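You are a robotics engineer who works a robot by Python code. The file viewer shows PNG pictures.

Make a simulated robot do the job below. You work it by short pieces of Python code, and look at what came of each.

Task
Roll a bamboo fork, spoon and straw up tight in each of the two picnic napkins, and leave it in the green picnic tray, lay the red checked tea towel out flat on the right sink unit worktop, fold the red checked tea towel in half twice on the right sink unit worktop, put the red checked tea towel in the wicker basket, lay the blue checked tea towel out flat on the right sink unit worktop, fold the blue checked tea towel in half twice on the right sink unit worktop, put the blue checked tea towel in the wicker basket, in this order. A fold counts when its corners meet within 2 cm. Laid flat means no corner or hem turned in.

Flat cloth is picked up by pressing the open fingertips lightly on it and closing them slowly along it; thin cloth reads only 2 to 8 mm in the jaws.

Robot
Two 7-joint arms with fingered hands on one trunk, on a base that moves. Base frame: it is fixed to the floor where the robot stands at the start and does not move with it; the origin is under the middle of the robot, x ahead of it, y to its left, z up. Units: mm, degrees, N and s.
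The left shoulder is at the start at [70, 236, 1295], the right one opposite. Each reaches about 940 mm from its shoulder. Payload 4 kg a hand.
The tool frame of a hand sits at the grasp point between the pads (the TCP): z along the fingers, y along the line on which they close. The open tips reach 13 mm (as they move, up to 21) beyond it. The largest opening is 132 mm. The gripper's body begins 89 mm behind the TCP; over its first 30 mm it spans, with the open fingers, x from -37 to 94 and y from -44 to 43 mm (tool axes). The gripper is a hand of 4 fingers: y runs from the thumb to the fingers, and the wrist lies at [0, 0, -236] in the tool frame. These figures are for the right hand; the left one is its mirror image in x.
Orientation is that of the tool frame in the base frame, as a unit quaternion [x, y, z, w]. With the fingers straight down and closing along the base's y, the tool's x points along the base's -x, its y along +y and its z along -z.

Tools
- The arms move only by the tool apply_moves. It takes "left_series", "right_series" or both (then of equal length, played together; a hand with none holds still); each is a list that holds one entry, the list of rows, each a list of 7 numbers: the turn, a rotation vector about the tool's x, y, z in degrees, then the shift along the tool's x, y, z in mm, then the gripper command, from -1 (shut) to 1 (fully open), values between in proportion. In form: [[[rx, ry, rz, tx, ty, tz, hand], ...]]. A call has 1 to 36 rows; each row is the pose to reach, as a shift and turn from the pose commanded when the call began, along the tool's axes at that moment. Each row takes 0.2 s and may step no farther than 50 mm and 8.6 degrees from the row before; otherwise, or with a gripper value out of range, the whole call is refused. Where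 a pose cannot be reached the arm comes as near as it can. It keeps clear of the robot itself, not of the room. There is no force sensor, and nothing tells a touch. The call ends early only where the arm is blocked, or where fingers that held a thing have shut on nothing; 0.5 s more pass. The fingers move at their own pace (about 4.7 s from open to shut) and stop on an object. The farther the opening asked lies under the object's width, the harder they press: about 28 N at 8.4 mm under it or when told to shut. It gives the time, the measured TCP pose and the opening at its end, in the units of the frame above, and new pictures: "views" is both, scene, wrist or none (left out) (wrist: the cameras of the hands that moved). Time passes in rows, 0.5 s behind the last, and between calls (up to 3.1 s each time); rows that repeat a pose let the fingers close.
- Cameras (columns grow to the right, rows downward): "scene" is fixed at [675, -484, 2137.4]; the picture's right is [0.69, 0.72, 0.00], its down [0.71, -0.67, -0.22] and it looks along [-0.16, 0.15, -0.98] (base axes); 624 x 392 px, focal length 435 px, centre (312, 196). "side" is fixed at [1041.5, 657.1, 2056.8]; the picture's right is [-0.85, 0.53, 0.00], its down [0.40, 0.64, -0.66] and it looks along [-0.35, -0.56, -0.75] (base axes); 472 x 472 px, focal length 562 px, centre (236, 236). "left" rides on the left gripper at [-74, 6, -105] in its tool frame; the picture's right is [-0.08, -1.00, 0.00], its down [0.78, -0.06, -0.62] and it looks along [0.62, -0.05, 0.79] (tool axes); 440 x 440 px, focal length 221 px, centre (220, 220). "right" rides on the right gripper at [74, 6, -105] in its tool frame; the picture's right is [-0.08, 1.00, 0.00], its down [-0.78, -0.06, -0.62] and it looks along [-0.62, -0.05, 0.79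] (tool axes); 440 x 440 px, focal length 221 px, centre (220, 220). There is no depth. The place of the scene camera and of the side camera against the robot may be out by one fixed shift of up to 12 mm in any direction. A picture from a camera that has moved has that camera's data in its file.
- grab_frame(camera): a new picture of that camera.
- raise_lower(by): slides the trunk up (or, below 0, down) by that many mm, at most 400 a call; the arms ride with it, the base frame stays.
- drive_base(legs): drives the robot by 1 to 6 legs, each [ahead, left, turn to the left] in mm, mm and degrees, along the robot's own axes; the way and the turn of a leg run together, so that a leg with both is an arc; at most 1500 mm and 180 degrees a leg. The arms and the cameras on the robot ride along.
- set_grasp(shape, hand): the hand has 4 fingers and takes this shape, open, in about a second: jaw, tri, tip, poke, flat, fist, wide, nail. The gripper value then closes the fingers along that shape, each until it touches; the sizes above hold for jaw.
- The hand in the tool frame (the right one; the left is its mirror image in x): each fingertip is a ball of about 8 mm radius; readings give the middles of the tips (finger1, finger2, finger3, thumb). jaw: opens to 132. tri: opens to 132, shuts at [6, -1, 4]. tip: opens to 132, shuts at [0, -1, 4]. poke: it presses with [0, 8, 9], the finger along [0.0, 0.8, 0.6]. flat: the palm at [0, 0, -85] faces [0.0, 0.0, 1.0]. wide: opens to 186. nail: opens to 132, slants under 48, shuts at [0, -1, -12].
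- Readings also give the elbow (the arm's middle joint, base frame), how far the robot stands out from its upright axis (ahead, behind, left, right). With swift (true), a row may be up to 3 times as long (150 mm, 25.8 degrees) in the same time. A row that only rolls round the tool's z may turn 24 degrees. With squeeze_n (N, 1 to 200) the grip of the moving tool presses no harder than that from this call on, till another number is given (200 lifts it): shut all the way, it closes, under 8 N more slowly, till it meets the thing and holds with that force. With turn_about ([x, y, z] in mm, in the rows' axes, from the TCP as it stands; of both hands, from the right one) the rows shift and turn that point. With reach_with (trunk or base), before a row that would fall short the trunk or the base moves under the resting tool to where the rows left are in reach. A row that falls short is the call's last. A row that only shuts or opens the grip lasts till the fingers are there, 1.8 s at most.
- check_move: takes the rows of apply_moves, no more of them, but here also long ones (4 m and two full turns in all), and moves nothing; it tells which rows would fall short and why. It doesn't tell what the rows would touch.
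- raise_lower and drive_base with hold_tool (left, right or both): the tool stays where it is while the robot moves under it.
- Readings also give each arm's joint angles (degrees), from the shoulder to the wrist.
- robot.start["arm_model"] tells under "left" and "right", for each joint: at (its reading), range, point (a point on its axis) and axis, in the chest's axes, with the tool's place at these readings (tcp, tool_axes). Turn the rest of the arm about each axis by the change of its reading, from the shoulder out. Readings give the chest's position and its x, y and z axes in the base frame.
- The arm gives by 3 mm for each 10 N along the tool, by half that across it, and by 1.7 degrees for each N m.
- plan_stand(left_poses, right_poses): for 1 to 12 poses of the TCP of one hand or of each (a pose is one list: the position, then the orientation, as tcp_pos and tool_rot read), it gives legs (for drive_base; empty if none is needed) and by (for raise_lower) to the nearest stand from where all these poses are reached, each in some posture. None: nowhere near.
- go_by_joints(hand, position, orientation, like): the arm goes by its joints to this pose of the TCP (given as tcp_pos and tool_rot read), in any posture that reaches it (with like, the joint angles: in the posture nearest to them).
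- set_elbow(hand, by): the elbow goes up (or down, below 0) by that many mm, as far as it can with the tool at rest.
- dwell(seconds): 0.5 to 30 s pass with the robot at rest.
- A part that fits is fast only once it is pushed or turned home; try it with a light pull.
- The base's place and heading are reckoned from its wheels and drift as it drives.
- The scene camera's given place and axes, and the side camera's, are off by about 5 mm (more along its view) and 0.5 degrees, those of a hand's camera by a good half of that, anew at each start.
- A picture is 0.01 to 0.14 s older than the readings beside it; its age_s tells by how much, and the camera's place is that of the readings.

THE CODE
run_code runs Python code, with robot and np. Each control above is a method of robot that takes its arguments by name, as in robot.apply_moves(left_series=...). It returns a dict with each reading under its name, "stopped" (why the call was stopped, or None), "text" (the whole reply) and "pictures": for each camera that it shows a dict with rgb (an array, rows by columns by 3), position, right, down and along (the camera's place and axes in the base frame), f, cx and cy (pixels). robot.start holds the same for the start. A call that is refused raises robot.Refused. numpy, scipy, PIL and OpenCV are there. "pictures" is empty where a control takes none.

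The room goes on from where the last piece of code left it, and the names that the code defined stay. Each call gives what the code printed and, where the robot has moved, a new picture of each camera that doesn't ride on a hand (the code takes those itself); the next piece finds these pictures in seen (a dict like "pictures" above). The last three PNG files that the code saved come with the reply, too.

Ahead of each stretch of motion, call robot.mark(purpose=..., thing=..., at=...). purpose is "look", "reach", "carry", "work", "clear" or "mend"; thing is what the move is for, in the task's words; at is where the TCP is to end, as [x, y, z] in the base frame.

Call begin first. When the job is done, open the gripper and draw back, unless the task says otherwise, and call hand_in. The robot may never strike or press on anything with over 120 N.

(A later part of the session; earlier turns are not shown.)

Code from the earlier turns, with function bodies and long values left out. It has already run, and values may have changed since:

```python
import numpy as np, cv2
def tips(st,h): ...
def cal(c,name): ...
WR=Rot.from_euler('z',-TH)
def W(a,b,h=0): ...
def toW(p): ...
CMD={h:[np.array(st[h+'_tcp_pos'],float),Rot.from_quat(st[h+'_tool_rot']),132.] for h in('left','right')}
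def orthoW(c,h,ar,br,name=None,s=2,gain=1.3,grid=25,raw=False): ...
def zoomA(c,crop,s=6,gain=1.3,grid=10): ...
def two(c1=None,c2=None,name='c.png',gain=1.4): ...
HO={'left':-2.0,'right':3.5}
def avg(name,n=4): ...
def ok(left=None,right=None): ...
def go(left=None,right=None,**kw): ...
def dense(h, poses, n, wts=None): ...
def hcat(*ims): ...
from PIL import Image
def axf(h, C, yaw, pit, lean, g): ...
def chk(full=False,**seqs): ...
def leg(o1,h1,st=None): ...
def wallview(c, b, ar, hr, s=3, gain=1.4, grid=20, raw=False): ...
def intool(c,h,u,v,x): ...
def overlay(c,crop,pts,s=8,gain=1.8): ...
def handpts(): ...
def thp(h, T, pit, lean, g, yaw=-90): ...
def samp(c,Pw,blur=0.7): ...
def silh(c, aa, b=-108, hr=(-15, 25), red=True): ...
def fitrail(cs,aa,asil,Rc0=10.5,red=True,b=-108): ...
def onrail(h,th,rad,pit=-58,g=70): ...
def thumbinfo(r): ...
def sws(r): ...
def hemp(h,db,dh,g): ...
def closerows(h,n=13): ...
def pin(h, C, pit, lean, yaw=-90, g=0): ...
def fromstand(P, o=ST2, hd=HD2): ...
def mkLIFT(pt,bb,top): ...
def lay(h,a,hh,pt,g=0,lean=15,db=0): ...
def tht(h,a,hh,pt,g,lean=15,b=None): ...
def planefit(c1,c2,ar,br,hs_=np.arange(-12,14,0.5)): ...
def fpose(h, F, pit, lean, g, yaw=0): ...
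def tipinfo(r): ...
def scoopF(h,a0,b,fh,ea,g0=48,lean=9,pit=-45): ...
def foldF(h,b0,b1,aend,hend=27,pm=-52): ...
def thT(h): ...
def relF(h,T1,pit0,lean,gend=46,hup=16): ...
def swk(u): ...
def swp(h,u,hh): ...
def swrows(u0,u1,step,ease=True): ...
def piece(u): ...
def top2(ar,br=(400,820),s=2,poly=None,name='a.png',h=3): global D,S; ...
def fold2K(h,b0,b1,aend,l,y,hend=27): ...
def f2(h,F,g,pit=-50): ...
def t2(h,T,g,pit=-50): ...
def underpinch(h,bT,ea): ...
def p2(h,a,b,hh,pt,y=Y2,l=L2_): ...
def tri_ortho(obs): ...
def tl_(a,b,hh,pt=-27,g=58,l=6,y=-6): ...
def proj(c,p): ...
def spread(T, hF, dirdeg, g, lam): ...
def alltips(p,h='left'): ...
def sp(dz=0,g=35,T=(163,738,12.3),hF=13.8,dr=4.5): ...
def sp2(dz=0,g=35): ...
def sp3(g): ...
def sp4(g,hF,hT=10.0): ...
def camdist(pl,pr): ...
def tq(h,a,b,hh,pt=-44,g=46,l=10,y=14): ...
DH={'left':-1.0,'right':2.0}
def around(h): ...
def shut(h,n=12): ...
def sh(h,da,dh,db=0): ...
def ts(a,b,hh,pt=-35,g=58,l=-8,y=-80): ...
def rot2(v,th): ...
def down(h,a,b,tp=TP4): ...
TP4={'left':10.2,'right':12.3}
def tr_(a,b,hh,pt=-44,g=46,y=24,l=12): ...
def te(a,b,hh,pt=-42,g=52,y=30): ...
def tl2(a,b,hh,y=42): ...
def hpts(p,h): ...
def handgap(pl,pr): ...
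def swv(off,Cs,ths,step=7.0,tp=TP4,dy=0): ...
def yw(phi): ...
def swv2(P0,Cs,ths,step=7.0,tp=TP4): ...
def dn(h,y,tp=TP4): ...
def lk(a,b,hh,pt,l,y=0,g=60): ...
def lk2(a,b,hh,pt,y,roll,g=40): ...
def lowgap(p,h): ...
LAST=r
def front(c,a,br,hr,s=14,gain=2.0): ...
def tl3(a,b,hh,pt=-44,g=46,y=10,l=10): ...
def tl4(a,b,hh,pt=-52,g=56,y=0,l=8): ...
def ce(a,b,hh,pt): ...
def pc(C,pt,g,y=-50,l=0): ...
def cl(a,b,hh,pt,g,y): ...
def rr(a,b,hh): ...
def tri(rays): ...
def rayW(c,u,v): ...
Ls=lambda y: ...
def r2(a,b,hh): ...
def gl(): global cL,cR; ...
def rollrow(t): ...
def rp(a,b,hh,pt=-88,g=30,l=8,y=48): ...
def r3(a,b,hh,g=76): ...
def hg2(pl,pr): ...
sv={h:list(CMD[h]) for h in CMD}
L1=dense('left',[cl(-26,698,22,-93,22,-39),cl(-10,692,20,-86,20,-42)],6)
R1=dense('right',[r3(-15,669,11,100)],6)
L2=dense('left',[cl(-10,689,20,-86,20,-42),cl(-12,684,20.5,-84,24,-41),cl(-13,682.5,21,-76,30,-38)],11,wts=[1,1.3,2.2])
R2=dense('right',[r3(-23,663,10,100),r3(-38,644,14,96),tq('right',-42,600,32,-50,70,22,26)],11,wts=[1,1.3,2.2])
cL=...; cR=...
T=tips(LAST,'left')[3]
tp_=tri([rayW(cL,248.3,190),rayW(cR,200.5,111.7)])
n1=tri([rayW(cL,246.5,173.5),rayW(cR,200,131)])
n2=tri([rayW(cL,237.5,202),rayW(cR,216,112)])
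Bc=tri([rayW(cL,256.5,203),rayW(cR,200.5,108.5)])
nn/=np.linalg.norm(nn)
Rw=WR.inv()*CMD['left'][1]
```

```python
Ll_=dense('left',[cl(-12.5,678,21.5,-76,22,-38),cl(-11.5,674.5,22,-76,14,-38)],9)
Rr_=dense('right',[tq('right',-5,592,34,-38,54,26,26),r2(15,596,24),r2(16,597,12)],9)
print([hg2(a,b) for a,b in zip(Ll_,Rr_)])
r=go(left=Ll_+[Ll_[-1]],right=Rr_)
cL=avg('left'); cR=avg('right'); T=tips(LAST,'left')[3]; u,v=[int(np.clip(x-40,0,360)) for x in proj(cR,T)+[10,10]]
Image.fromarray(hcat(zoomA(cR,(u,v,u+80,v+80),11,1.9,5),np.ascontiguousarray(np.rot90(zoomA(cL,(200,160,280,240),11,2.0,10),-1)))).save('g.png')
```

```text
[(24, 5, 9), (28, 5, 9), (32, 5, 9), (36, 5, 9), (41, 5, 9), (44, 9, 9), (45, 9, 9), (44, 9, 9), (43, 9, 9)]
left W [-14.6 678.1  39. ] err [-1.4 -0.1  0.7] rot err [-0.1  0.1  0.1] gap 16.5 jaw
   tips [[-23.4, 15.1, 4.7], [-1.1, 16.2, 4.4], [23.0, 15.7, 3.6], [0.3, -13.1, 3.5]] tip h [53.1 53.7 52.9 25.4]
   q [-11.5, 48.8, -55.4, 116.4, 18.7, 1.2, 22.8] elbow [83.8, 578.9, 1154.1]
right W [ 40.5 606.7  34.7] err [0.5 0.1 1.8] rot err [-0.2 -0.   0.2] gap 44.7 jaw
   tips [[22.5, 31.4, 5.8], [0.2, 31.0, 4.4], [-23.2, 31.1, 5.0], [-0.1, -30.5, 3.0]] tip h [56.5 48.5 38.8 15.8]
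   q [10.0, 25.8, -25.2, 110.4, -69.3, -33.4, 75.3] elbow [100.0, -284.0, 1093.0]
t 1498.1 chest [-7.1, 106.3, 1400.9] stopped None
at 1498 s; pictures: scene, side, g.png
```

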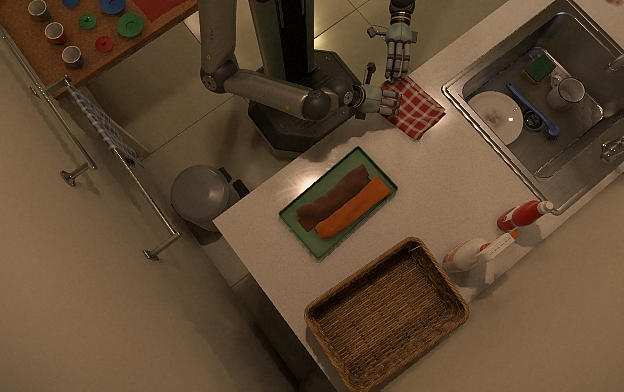

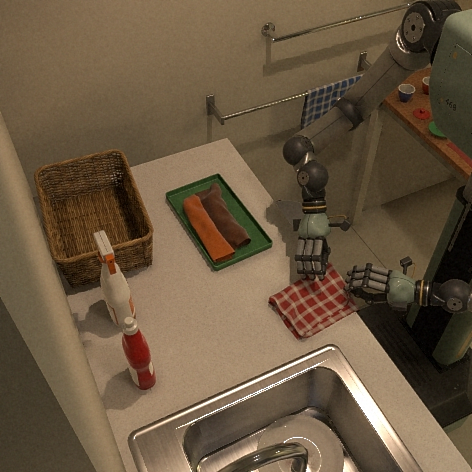

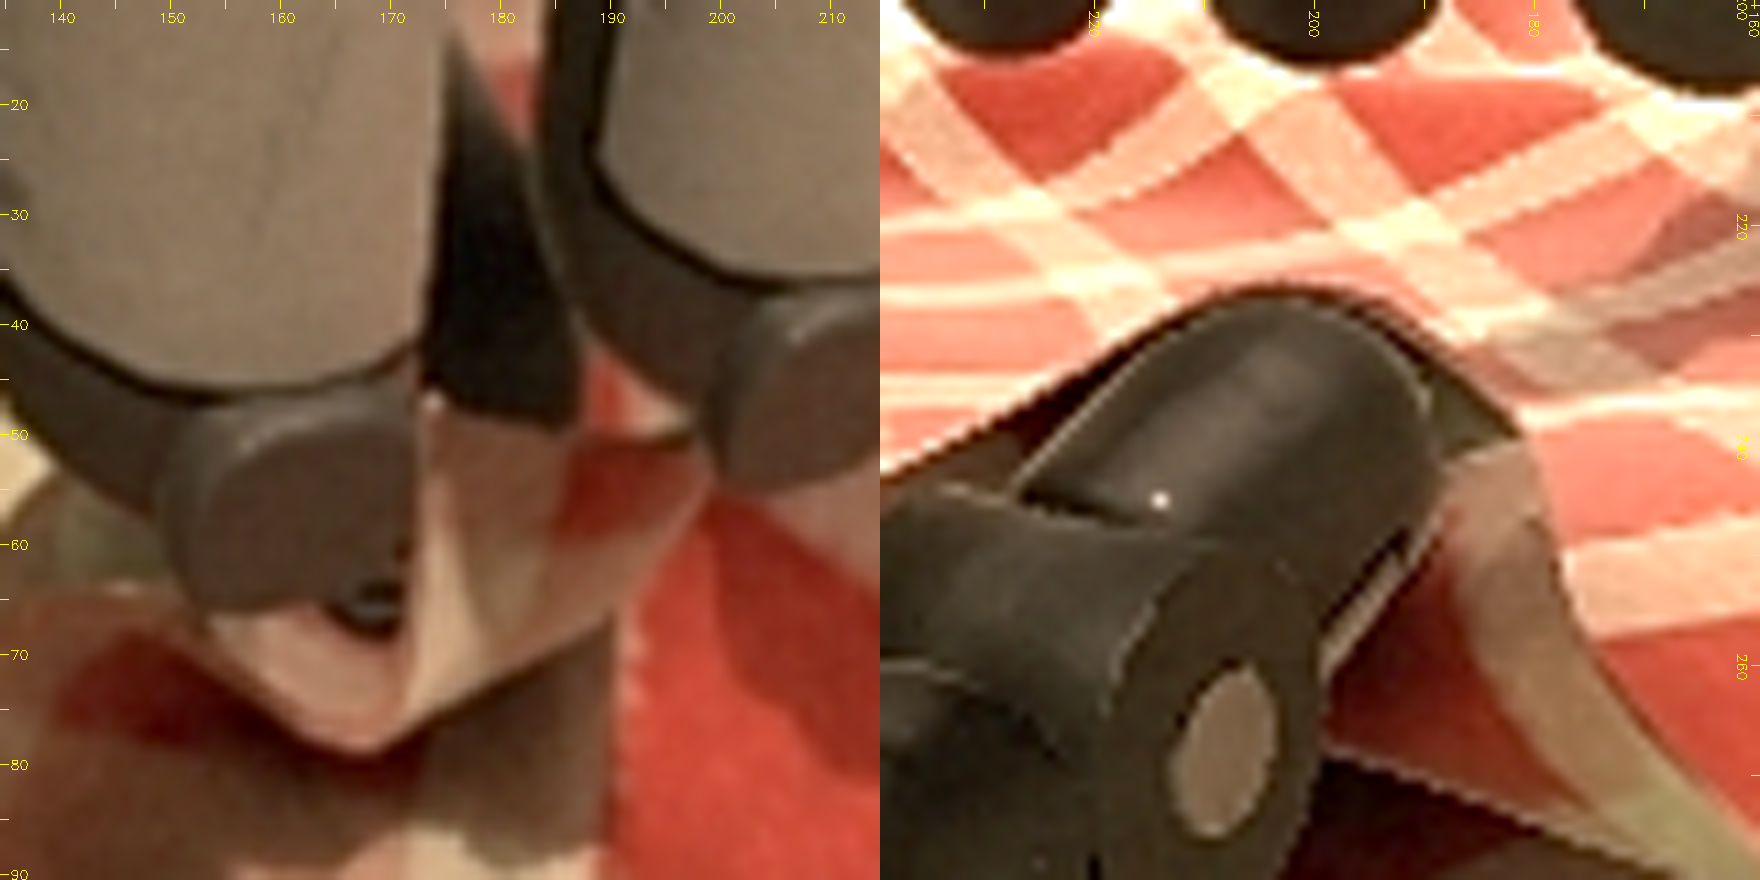

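```python
rows=[cl(-11.2,674,22,-76,g,-38) for g in(10,6,3,0,0,0)]
r=go(left=rows)
cL=avg('left'); im1=np.ascontiguousarray(np.rot90(zoomA(cL,(190,150,290,250),8,2.0,10),-1))
def pz(P,pt,y): return axf('left',(P[0]-2.2,P[1]+3.6,P[2]-1.2-HO['left']),y,pt,6,0)
print(toW(CMD['left'][0]+CMD['left'][1].apply([0,-1,4.5])).round(1))
rows=dense('left',[pz((-17,686,27),-66,-42),pz((-22,694,18),-48,-45),pz((-23,696,14),-30,-46)],10)
print([hg2(p,CMD['right'])[0] for p in rows],alltips(rows[-1]))
r=go(left=rows)
cL=avg('left'); cR=avg('right')
Image.fromarray(hcat(im1,np.ascontiguousarray(np.rot90(zoomA(cL,(170,150,270,250),8,2.0,10),-1)))).save('g.png'); two(cR,cL)
```

```text
left W [-15.7 678.5  32.4] err [-1.4 -0.3  0.9] rot err [-0.1  0.1  0.1] gap 0.0 jaw
   tips [[-22.9, 2.4, 6.3], [0.3, 7.2, 7.5], [23.2, 1.7, 5.1], [0.6, -6.3, 4.9]] tip h [33.8 37.6 32.3 25.1]
   q [-11.6, 48.3, -55.5, 115.2, 18.8, 2.1, 22.7] elbow [83.1, 577.0, 1152.0]
t 1499.8 chest [-7.2, 106.5, 1400.9] stopped None
[-11.3 675.9  29.4]
[53, 59, 63, 66, 69, 67, 65, 62, 60, 59] [[-36.9, 678.8, 19.0], [-19.7, 693.8, 16.9], [-2.4, 708.8, 14.8], [-30.7, 705.4, 8.7]]
left W [-26.6 701.   17.9] err [-0.7  0.1  0.7] rot err [-0.3  0.  -0.4] gap 0.0 jaw
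   tips [[-22.3, -5.3, 3.0], [0.1, 9.0, 8.2], [23.0, -5.0, 2.3], [0.0, -2.9, 3.1]] tip h [14.7 15.4 11.3 13.8]
   q [19.7, 49.0, -53.9, 126.7, -52.4, -42.2, 78.3] elbow [216.0, 564.9, 1174.9]
t 1502.8 chest [-5.7, 106.4, 1400.8] stopped None
at 1504 s; pictures: scene, side, g.png, c.png
```

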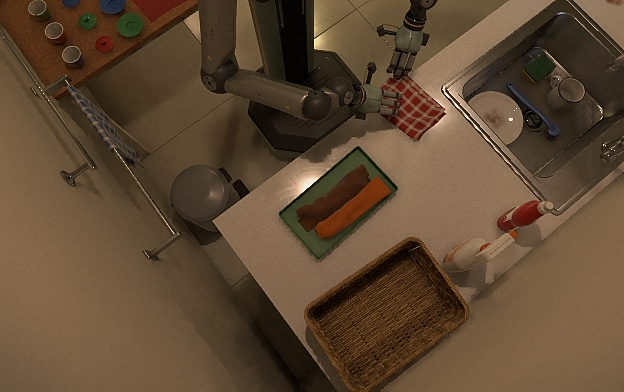

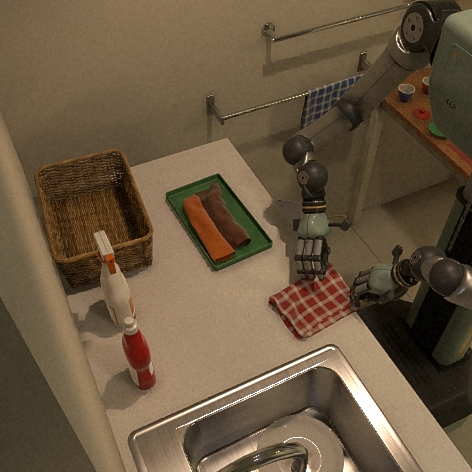

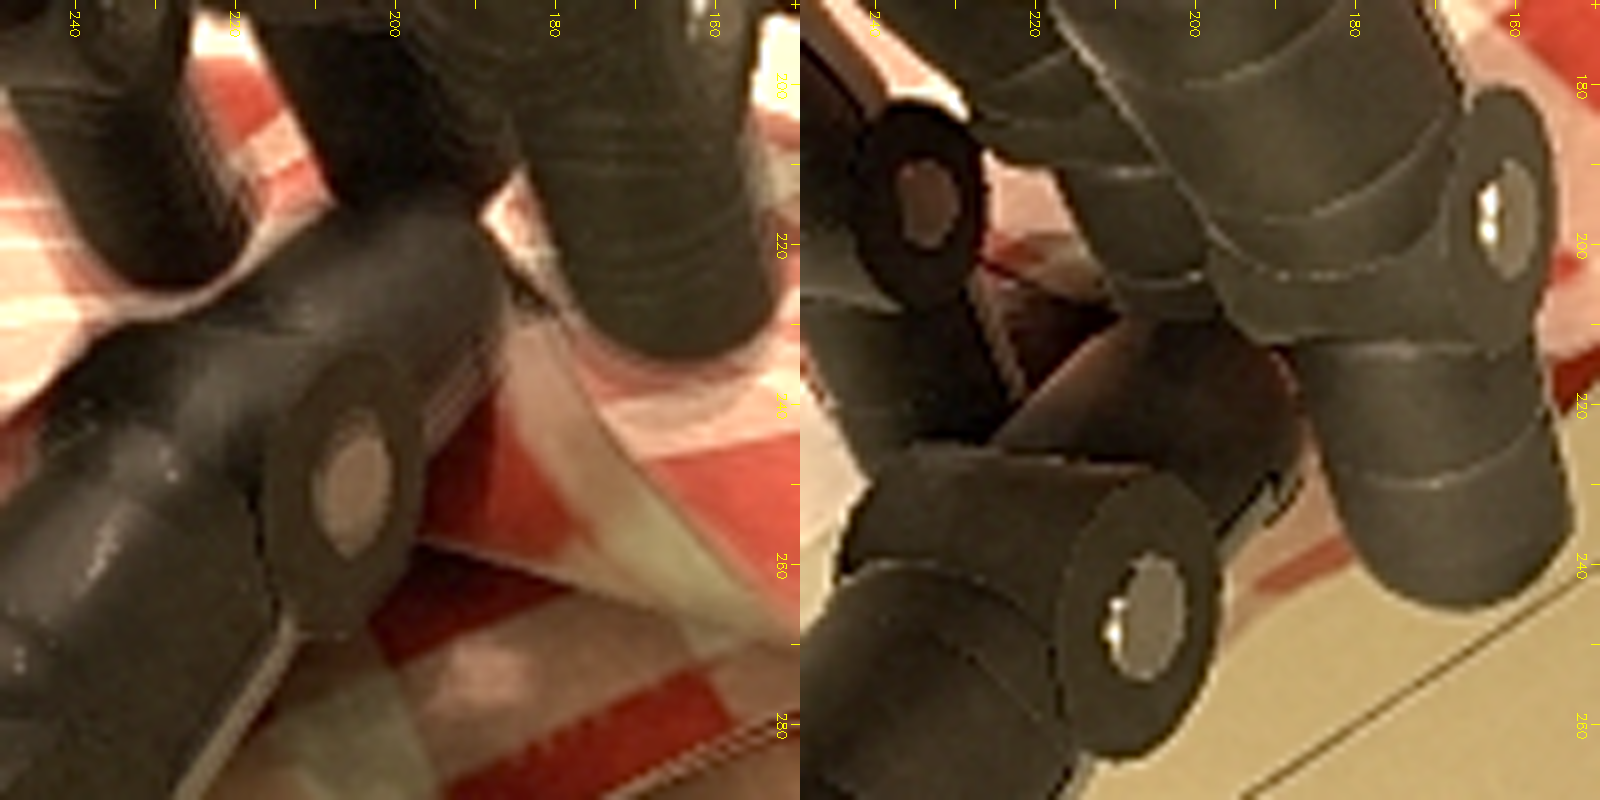

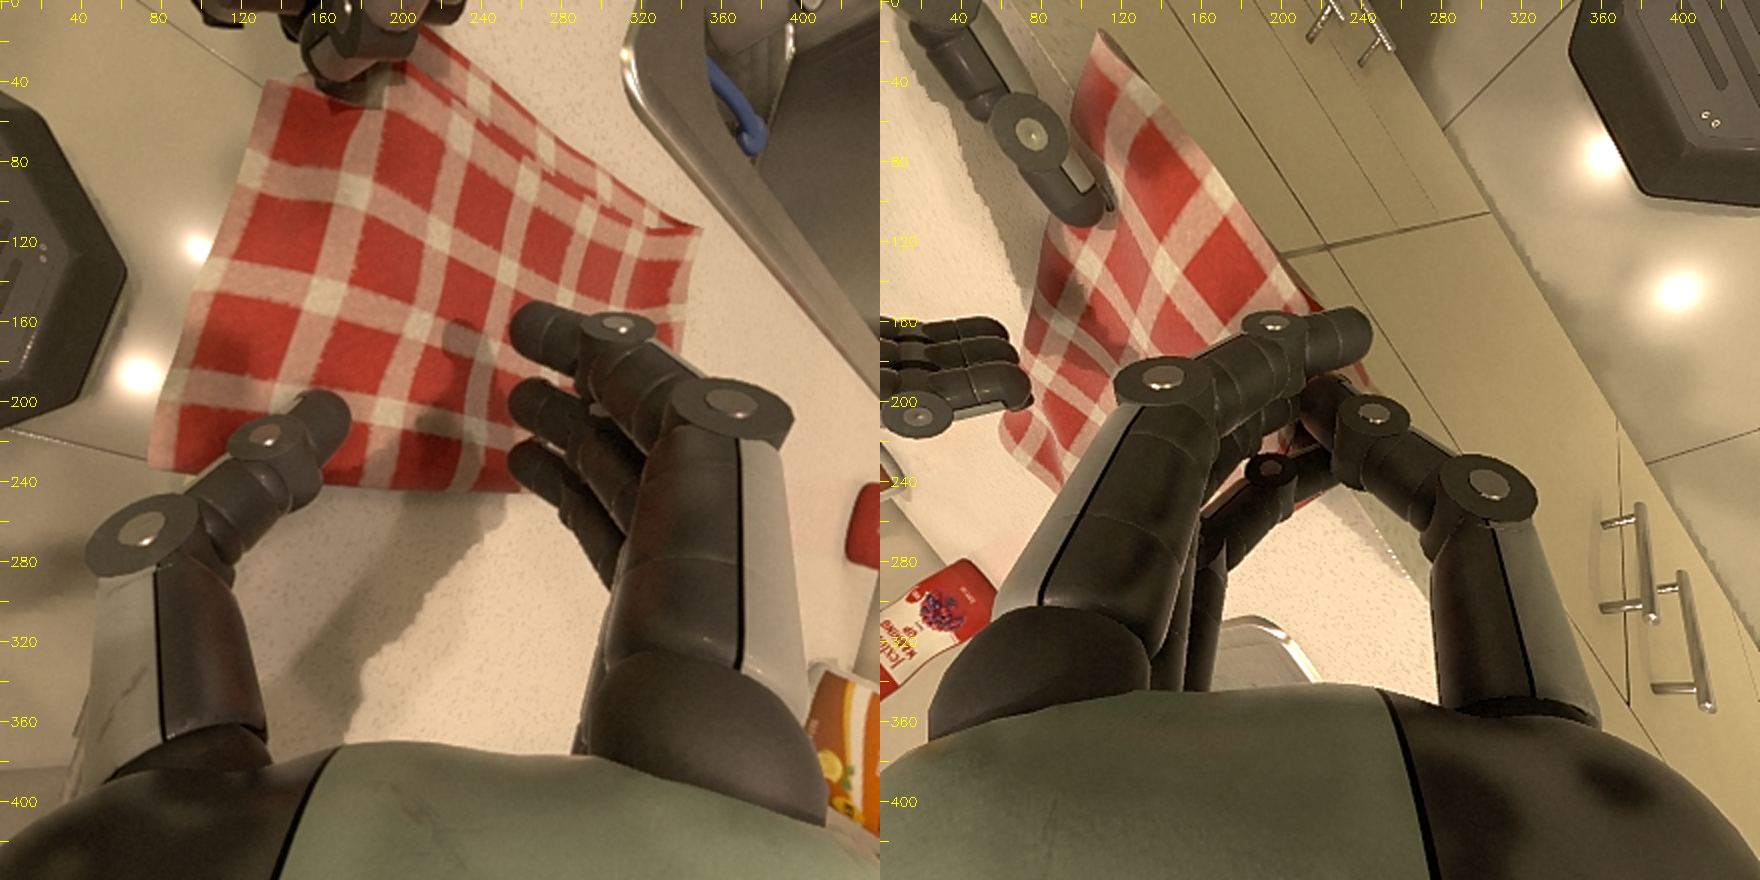

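```python
P0={'left':(18,622),'right':(146,643.5)}; C0_=tuple(np.mean([P0['left'],P0['right']],0))
SW,y0=swv2(P0,[C0_,(116,618),(112,606),(66,614),(14,630)],[0,-12,-50,-88,-99.5],step=8.0)
print(y0,len(SW['left']),[handgap(a,b) for a,b in zip(SW['left'],SW['right'])])
st={h:tq(h,*P0[h],TP4[h],y=y0) for h in P0}; up={h:tq(h,*P0[h],TP4[h]+16,y=y0) for h in P0}
Ll_=dense('left',[cl(-30,703,30,-34,24,-42),cl(-15,680,44,-42,44,-30),up['left'],st['left']],16,wts=[1.2,1.6,2.2,1])
Rr_=dense('right',[r2(20,597,30),tq('right',95,600,40,-42,46,16,y0),up['right'],st['right']],16,wts=[0.8,2,1.8,1.4])
print([handgap(a,b) for a,b in zip(Ll_,Rr_)]); print(ok(Ll_,Rr_),ok(Ll_[-1:]+SW['left'],Rr_[-1:]+SW['right']))
```

```text
27 32 [-6, -6, -5, -3, -6, -9, -11, -11, -5, 1, -3, -3, 0, 6, 13, 20, 26, 25, 20, 16, 13, 10, 8, 7, 6, 5, 4, 4, 4, 4, 4, 4]
[56, 54, 51, 52, 47, 35, 24, 15, 7, -7, -9, -7, -9, -8, -8, -7]
True True
at 1506 s; pictures: scene, side
```

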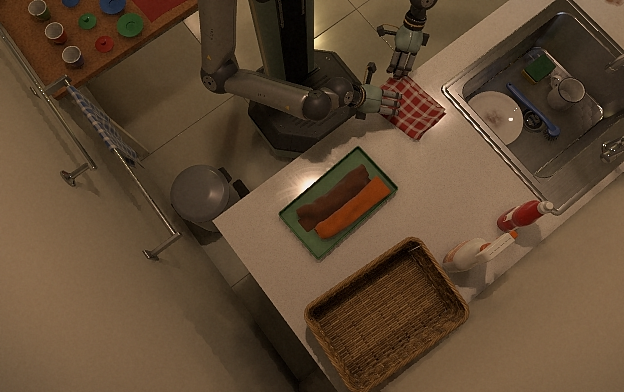

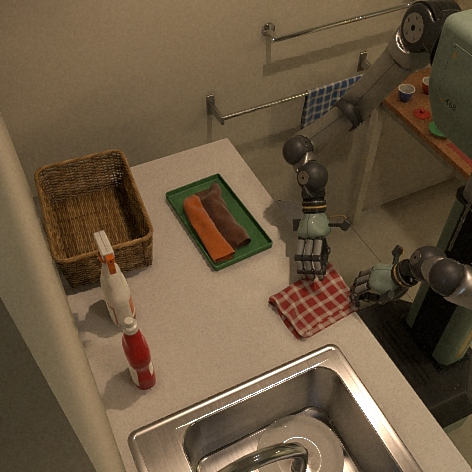

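```python
for pl,k in(((14,655),13),((14,668),13),((14,668),20),((14,655),22),((14,680),18)):
    def yw(phi,k=k): return 15+k*min(1,abs(phi-90)/55)**2
    P0={'left':pl,'right':(152,645)}; C0_=tuple(np.mean([P0['left'],P0['right']],0))
    SW,y0=swv2(P0,[C0_,(114,640),(118,618),(76,620),(30,630)],[0,-12,-50,-88,-99.5],step=8.0)
    print(pl,k,y0,len(SW['left']),[handgap(a,b) for a,b in zip(SW['left'],SW['right'])][::2],alltips(SW['left'][-1])[3],alltips(SW['right'][-1],'right')[3])
```

```text
(14, 655) 13 28 32 [-6, -5, -1, 8, 5, 9, 20, 37, 26, 19, 15, 15, 16, 18, 20, 21] [46.3, 697.2, 10.2] [13.7, 562.8, 12.3]
(14, 668) 13 28 33 [-2, 0, 6, 8, 7, 12, 24, 35, 25, 19, 16, 17, 19, 22, 25, 27, 28] [52.7, 696.2, 10.2] [7.3, 563.8, 12.3]
(14, 668) 20 35 33 [-2, 1, 7, 10, 10, 15, 27, 38, 26, 19, 16, 17, 20, 23, 26, 28, 29] [52.7, 696.2, 10.2] [7.3, 563.8, 12.3]
(14, 655) 22 37 32 [-8, -6, 0, 10, 9, 14, 25, 40, 28, 20, 16, 15, 16, 19, 21, 22] [46.3, 697.2, 10.2] [13.7, 562.8, 12.3]
(14, 680) 18 33 33 [6, 9, 12, 10, 11, 18, 32, 35, 24, 19, 19, 22, 26, 30, 34, 36, 37] [58.6, 695.2, 10.2] [1.4, 564.8, 12.3]
at 1506 s; pictures: none, as the robot has not moved
```

```python
def yw(phi): return 15+18*min(1,abs(phi-90)/55)**2
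P0={'left':(15,686),'right':(153,645)}; C0_=tuple(np.mean([P0['left'],P0['right']],0))
SW,y0=swv2(P0,[C0_,(116,650),(126,622),(88,622),(44,632)],[0,-10,-50,-88,-99.5],step=8.5)
st={h:tq(h,*P0[h],TP4[h],y=y0) for h in P0}; up={h:tq(h,*P0[h],TP4[h]+16,y=y0) for h in P0}
Ll_=dense('left',[cl(-22,700,34,-34,24,-42),up['left'],st['left']],14,wts=[1.2,2.6,1])
Rr_=dense('right',[r2(20,597,30),tq('right',95,605,38,-42,46,16,y0),up['right'],st['right']],14,wts=[0.8,2,1.8,1.2])
g1=[handgap(a,b) for a,b in zip(Ll_+SW['left'],Rr_+SW['right'])]; print(g1,alltips(SW['right'][-1],'right')[3])
if min(g1)>=7:
    robot.mark(purpose='work',thing='red checked tea towel',at=W(72,700,30).tolist())
    r=go(left=Ll_+SW['left'][:16],right=Rr_+SW['right'][:16],quiet=True)
    top2((-40,300),(480,820),2.7,None,'b.png',4)
    r=go(left=SW['left'][16:],right=SW['right'][16:])
    top2((-60,200),(500,780),3.3,None,'a.png',4)
```

```text
[54, 50, 47, 47, 47, 40, 31, 21, 15, 14, 10, 10, 10, 10, 11, 12, 14, 13, 12, 11, 11, 13, 15, 19, 25, 33, 41, 36, 29, 25, 22, 21, 21, 22, 24, 26, 29, 31, 33, 36, 38, 39, 41, 41, 42] [12.4, 567.3, 12.3]
left W [ 94.6 689.1  38.3] err [-1.1 -1.3  2.3] rot err [-0.2 -0.3 -0.3] gap 45.1 jaw
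   tips [[-22.0, 30.8, 4.8], [0.1, 31.3, 4.9], [23.2, 31.1, 5.3], [0.2, -32.7, 4.4]] tip h [59.3 56.6 53.2 12.4]
   q [14.5, 42.6, -50.6, 118.8, -19.8, -48.3, 66.4] elbow [200.1, 538.0, 1142.1]
right W [ 33.7 573.6  41.2] err [1.2 0.  3.1] rot err [-0.1 -0.3  0.1] gap 46.0 jaw
   tips [[22.5, 31.4, 5.8], [0.2, 31.0, 4.4], [-23.2, 31.1, 5.0], [0.8, -32.2, 2.3]] tip h [61.7 59.7 56.4 17.3]
   q [-5.8, 33.5, -37.5, 126.1, -13.9, -54.1, 44.3] elbow [8.0, -310.0, 1100.0]
t 1516.1 chest [-7.3, 106.5, 1400.8] stopped None
at 1516 s; pictures: scene, side, b.png, a.png
```

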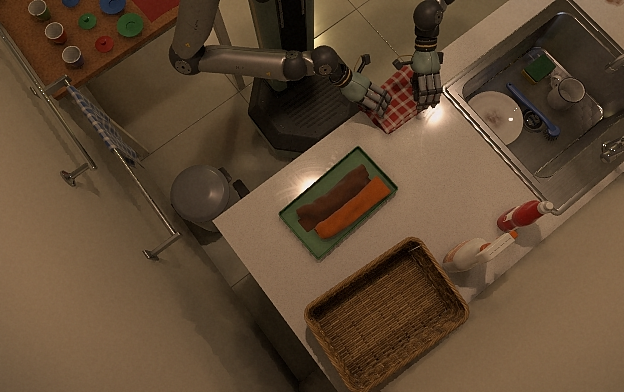

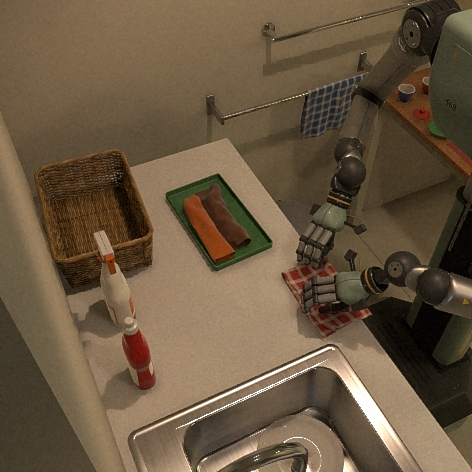

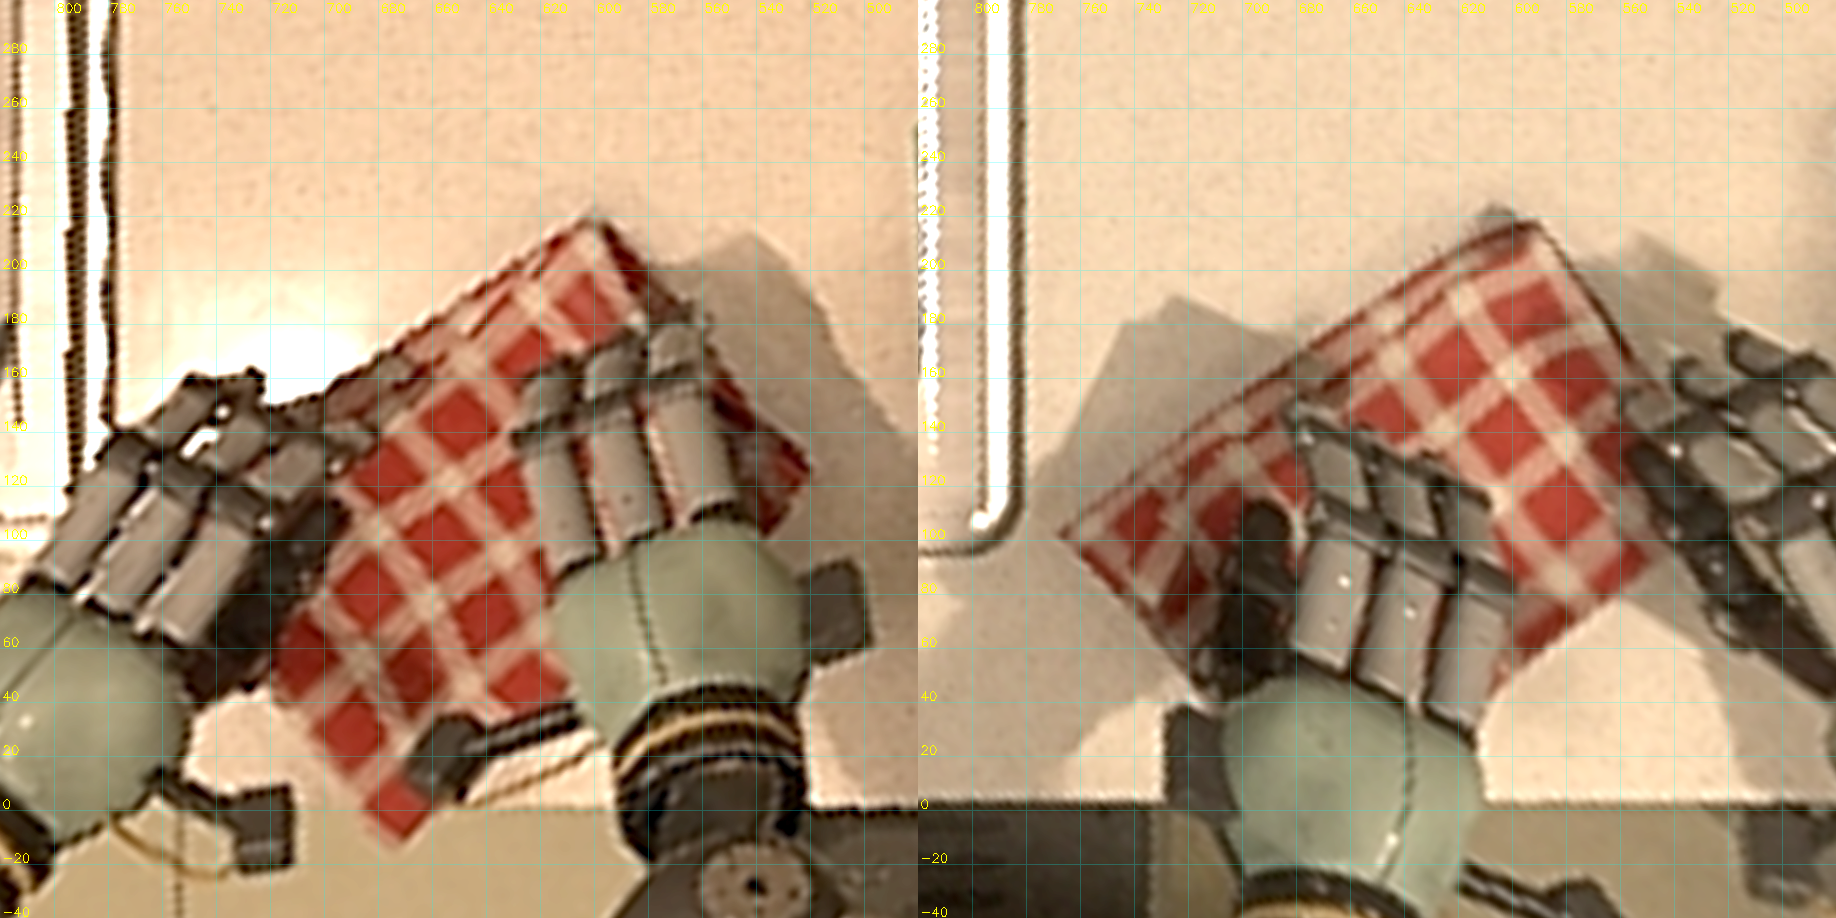

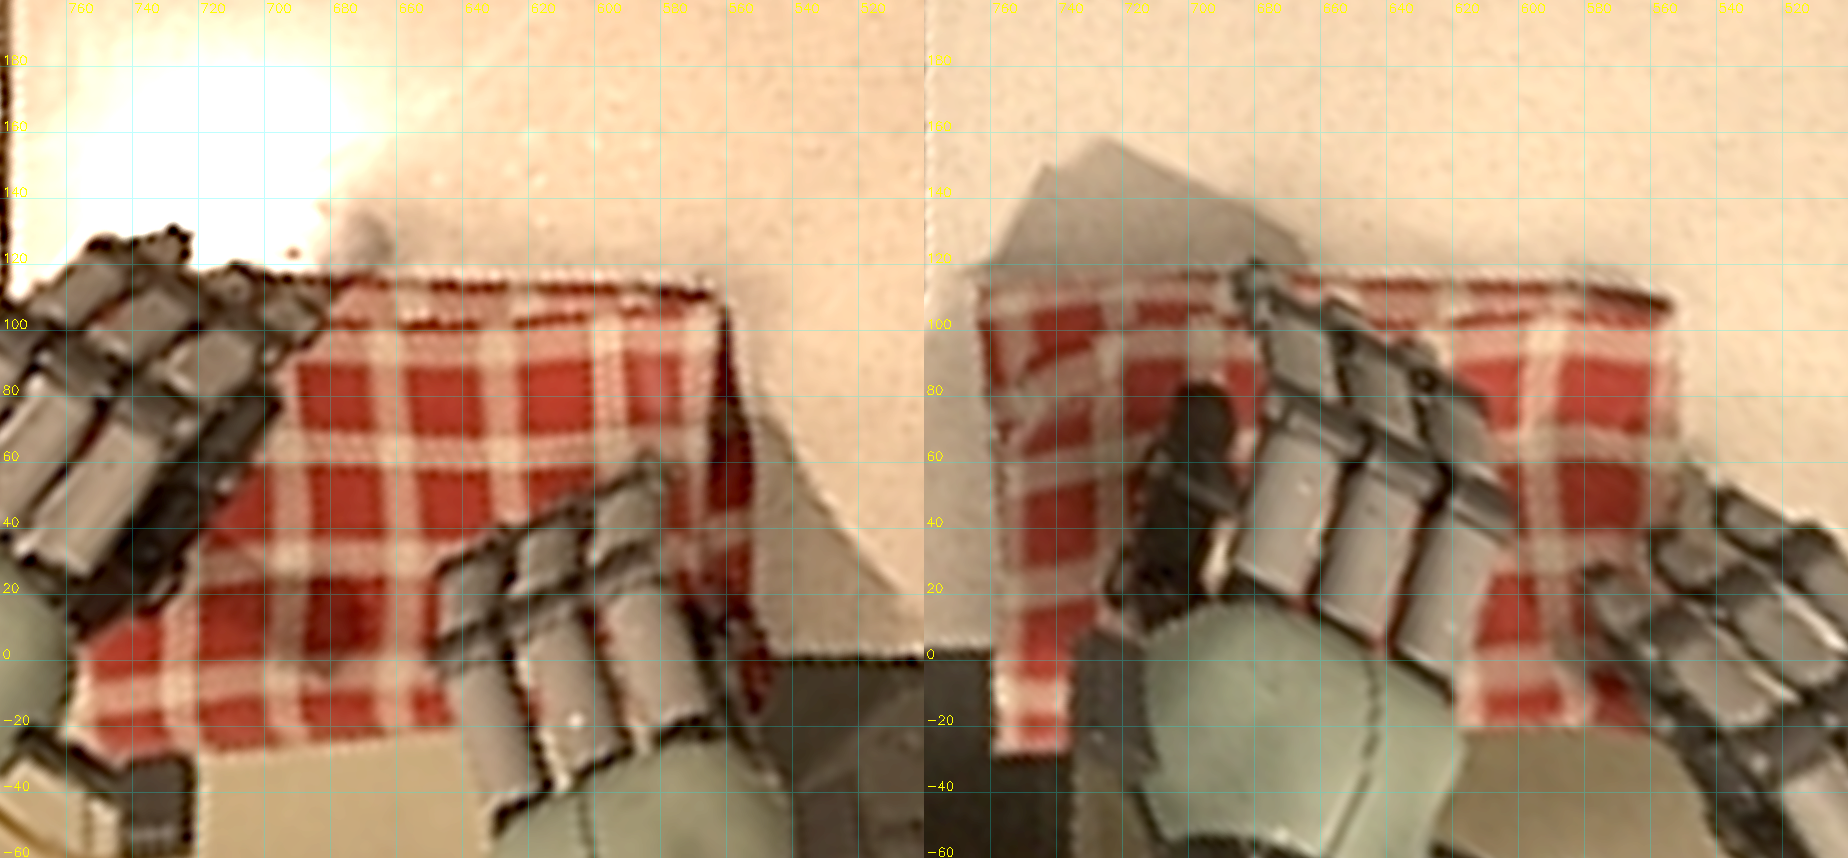

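```python
D=cal(avg('side',6),'side'); cR=avg('right'); cL=avg('left')
Image.fromarray(hcat(orthoW(D,6,(40,140),(680,790),s=8,gain=2.6,grid=10),orthoW(cR,6,(40,140),(680,790),s=8,gain=2.0,grid=10))).save('a.png')
Image.fromarray(hcat(orthoW(cR,5,(60,140),(540,700),s=5.5,gain=1.6,grid=10),orthoW(cL,5,(60,140),(620,780),s=5.5,gain=1.8,grid=10))).save('b.png'); two(cR,cL)
```

```text
at 1516 s; pictures: a.png, b.png, c.png
```

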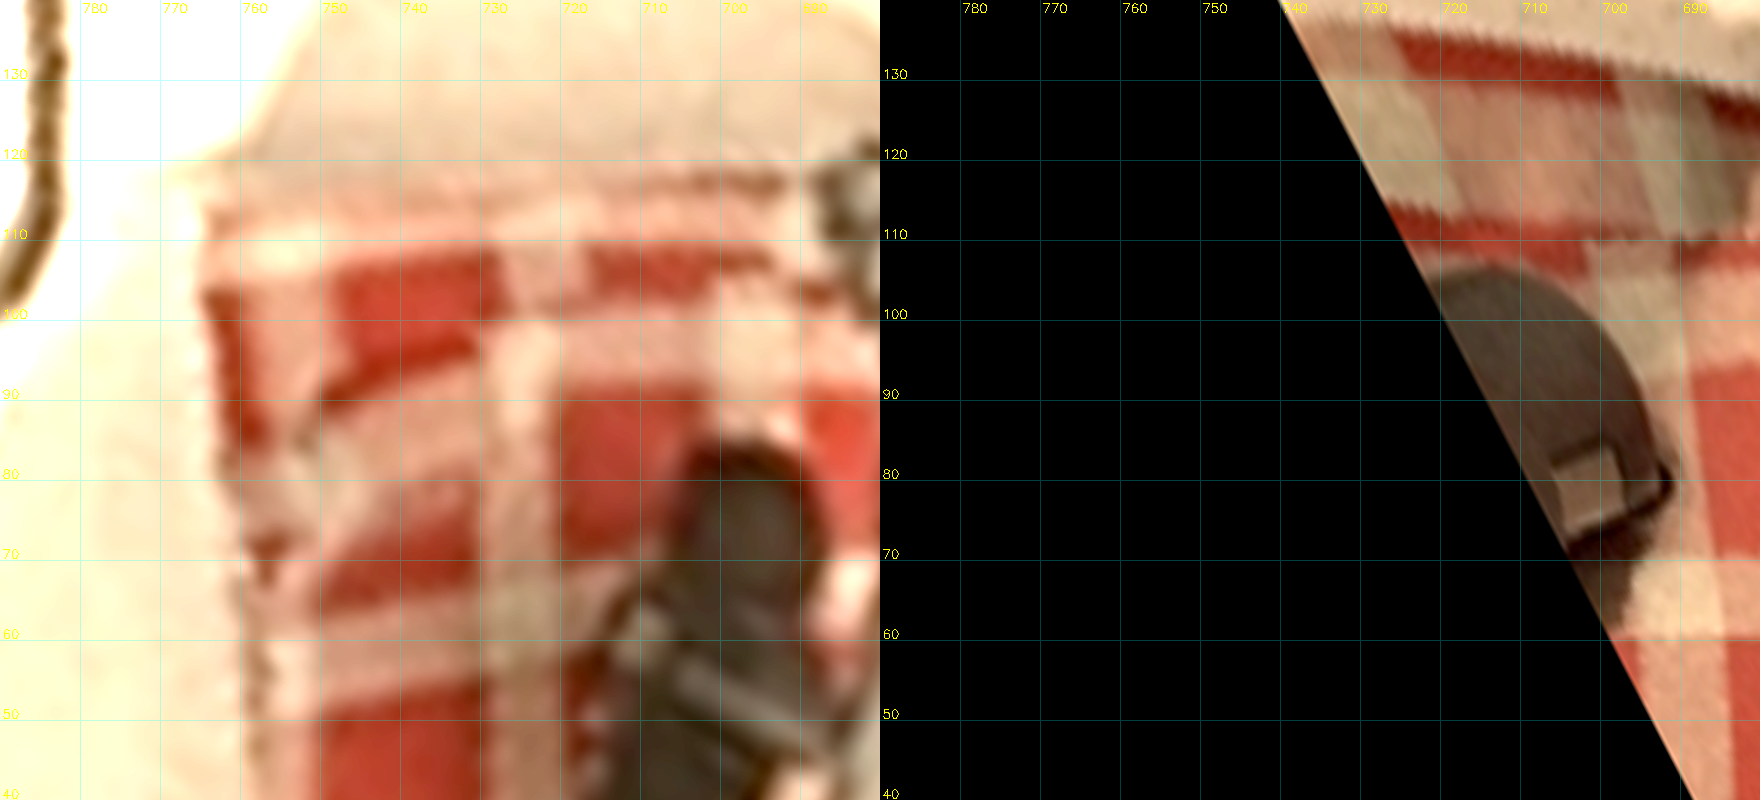

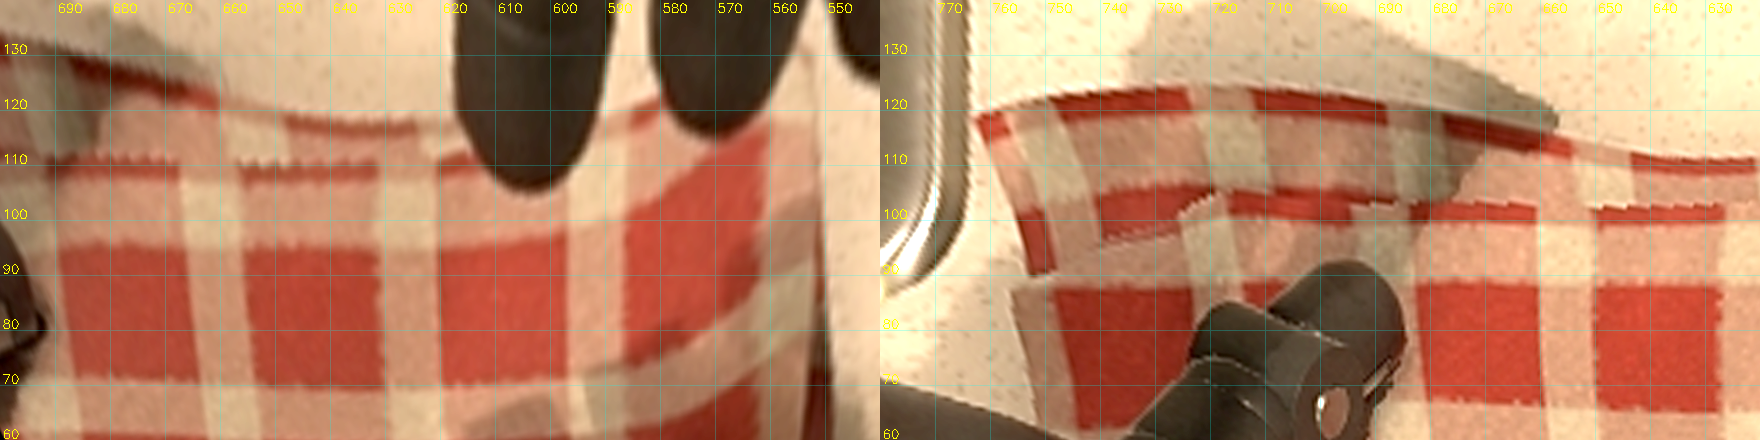

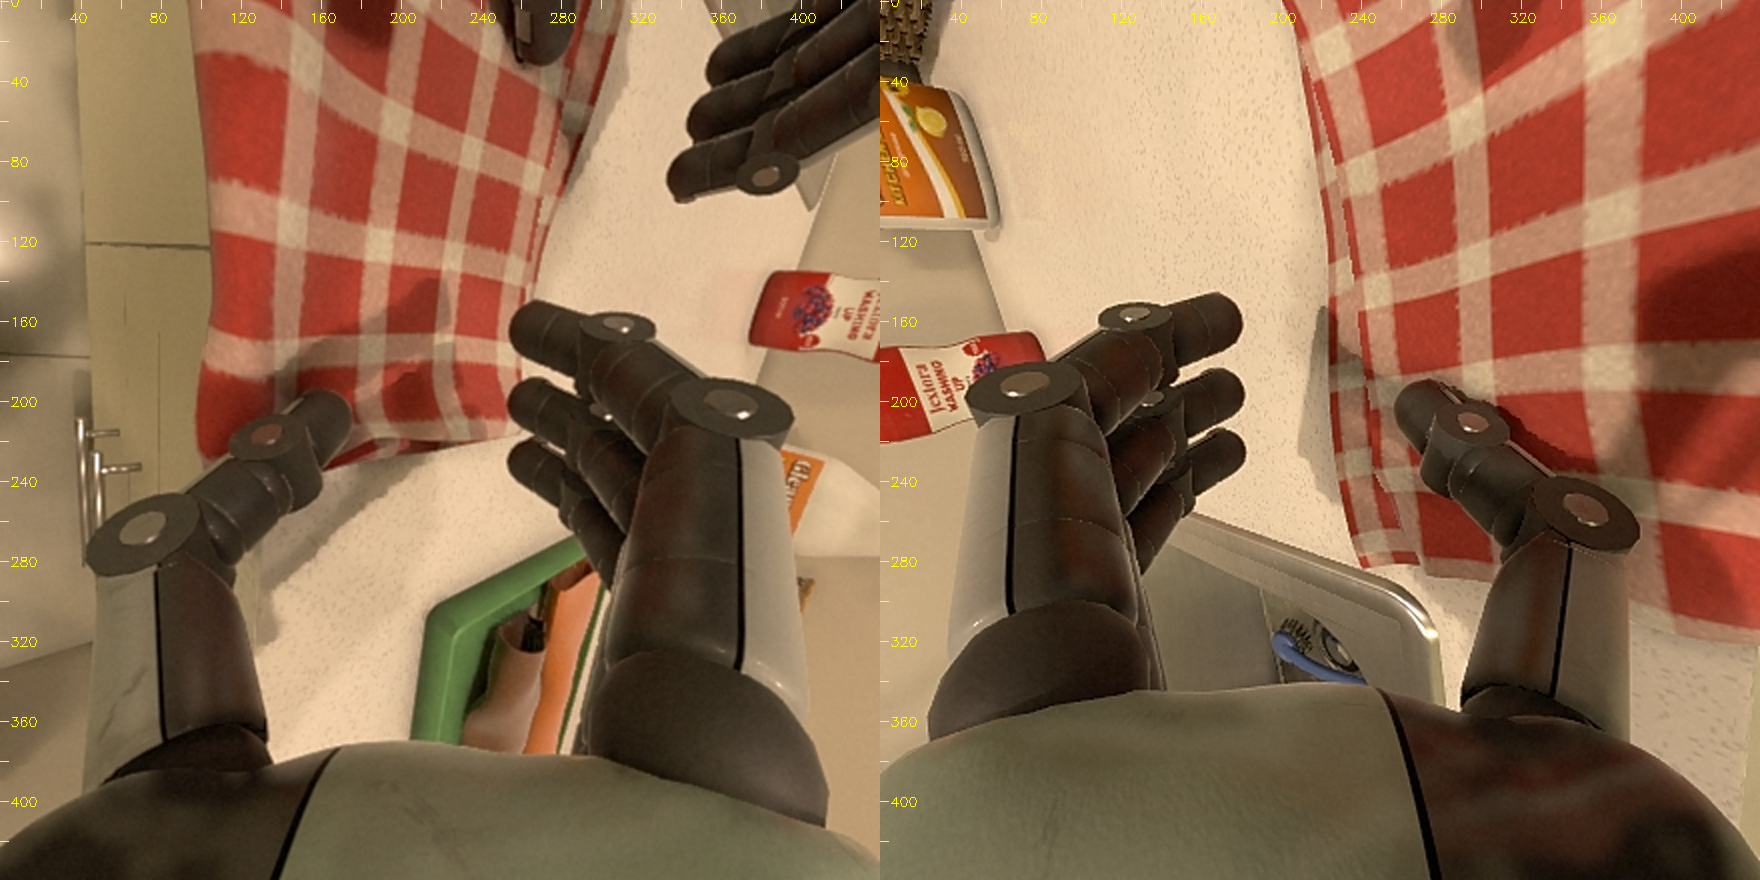

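```python
S=cal(avg('scene',3),'scene')
Image.fromarray(hcat(orthoW(S,8,(330,680),(-10,470),s=1.8,gain=2.2,grid=50),orthoW(S,150,(330,680),(-10,470),s=1.8,gain=2.2,grid=50))).save('a.png')
def bk(a,b,hh,pt,y=-6,g=0): return axf('left',(a,b,hh-HO['left']),y,pt,0,g)
def tst(P,o,hd,dz):
    Q=[fromstand(p,W(*o,0),hd) for p in P]; return chk(left=[(q[0]+[0,0,dz],q[1],q[2]) for q in Q])
print(LAST['robot x, y, heading'],[ (k,LAST[k]) for k in LAST if 'stand' in k or 'ahead' in k or 'out' in k])
for o,hd in(((-345,480),-45),((-345,480),-60),((-335,470),-35)):
  for dz in(0,100):
    for bb in(200,280):
      print(o,hd,dz,bb,tst([bk(520,bb,215,-45),bk(585,bb,150,-45),bk(540,bb,100,-35),bk(475,bb,35,-20)],o,hd,dz)[:110])
```

```text
[-9.6, 106.9, -6.4] [("left joints allow a turn about the tool's z of", [290.0, -160.0]), ("right joints allow a turn about the tool's z of", [130.0, -270.0]), ('stands out', [550.0, 290.0, 530.0, 490.0])]
(-345, 480) -45 0 200 OK
(-345, 480) -45 0 280 OK
(-345, 480) -45 100 200 OK
(-345, 480) -45 100 280 OK
(-345, 480) -60 0 200 OK
(-345, 480) -60 0 280 OK
(-345, 480) -60 100 200 OK
(-345, 480) -60 100 280 OK
(-335, 470) -35 0 200 left hand would fall short: row 2, 3, 4 (row 2: the arm is stretched; short by 31.0 mm and 0.0 degrees; the la
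(-335, 470) -35 0 280 OK
(-335, 470) -35 100 200 left hand would fall short: row 2 (row 2: the arm is stretched; short by 8.0 mm and 0.0 degrees; another postu
(-335, 470) -35 100 280 OK
at 1516 s; pictures: scene, side, a.png
```

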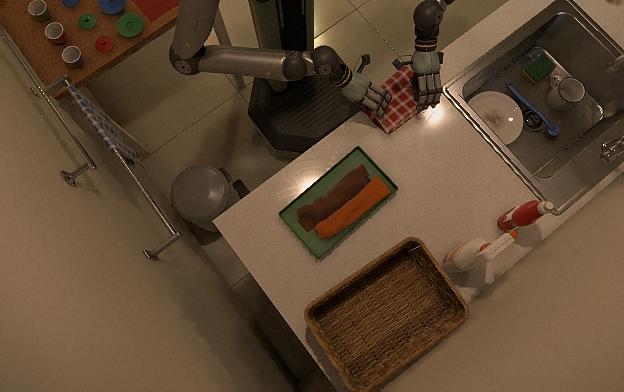

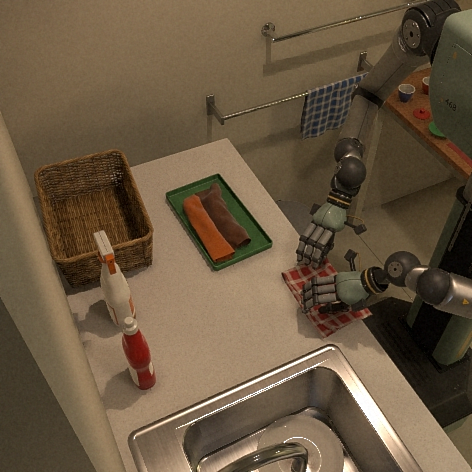

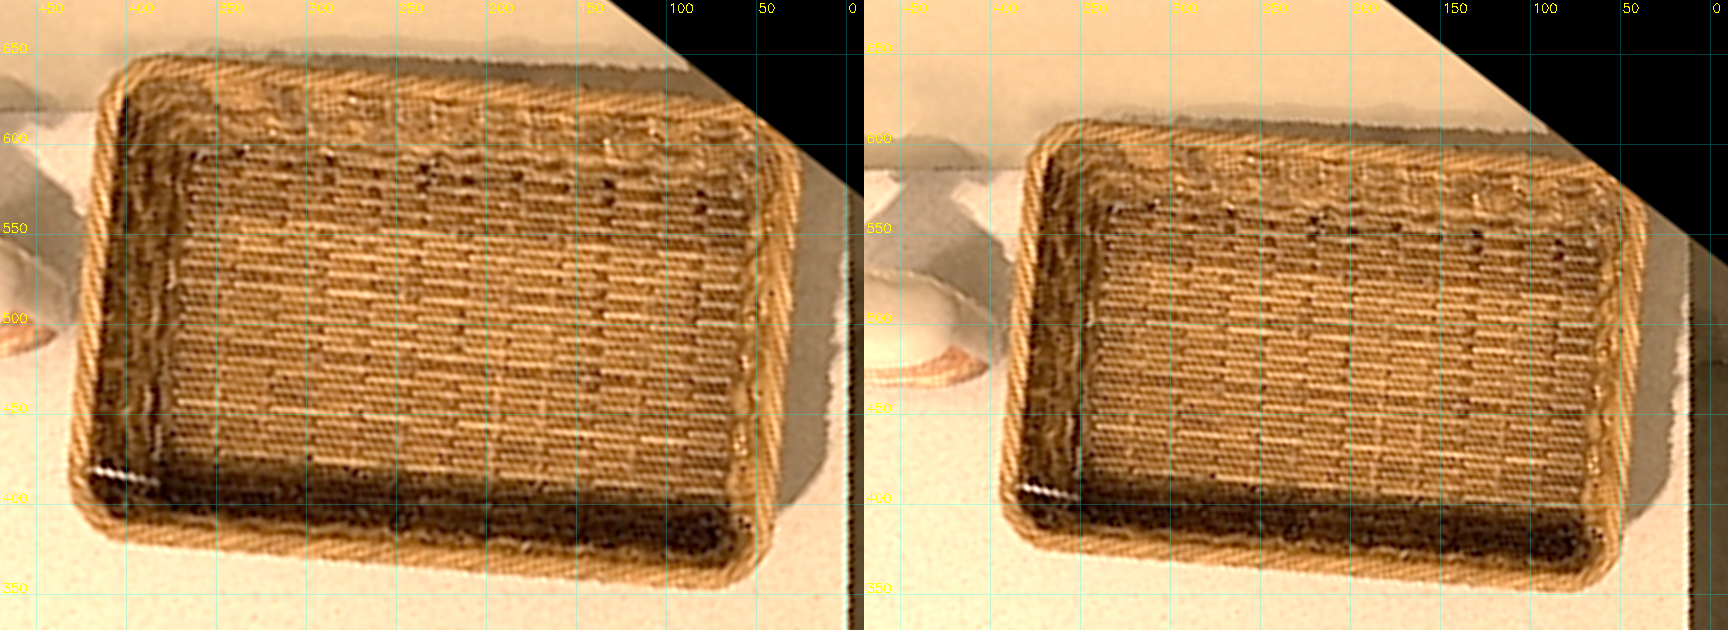

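```python
robot.mark(purpose='reach',thing='red checked tea towel',at=W(-6,657,9).tolist())
def t1(T,g,pt=-50,y=-5): return thp('left',T,pt,0,g,y)
BB=660
Ll_=dense('left',[tq('left',70,697,26),t1((20,680,36),54,-46,-10),t1((-28,664,28),64,-48),t1((-46,BB,0),66),t1((-41,BB,-28),66),t1((-26,BB,-36),64),t1((-16,BB,-30),58)],20)
Rr_=dense('right',[tq('right',10,562,34),tq('right',-25,490,90,-50,50,10,10),tq('right',-110,390,170,-55,60,10,0)],12); Rr_+=[Rr_[-1]]*8
print([handgap(a,b) for a,b in zip(Ll_,Rr_)],DH,[lowgap(p,'left') for p in Ll_])
r=go(left=Ll_,right=Rr_)
cL=avg('left'); two(None,cL); top2((-60,200),(500,780),3.3,None,'a.png',4)
```

```text
[39, 45, 56, 68, 78, 87, 98, 113, 129, 143, 158, 172, 176, 179, 183, 187, 190, 193, 193, 192] {'left': -1.0, 'right': 2.0} [9, 16, 20, 23, 25, 26, 27, 26, 24, 27, 31, 34, 36, 37, 35, 25, 18, 14, 11, 7]
right hand would fall short: row 6, 7, 8, 9, 10, 11, 12, 13, 14, 15, 16, 17, 18, 19, 20 (row 6: joint 4 at its end (1 is at the shoulder); short by 18.0 mm and 1.0 degrees; the last pose is in reach with the trunk moved by -450.0 mm; with reach_with the robot looks for a place from which the rows are in reach)
NOT RUN
at 1516 s; pictures: scene, side, c.png, a.png
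```

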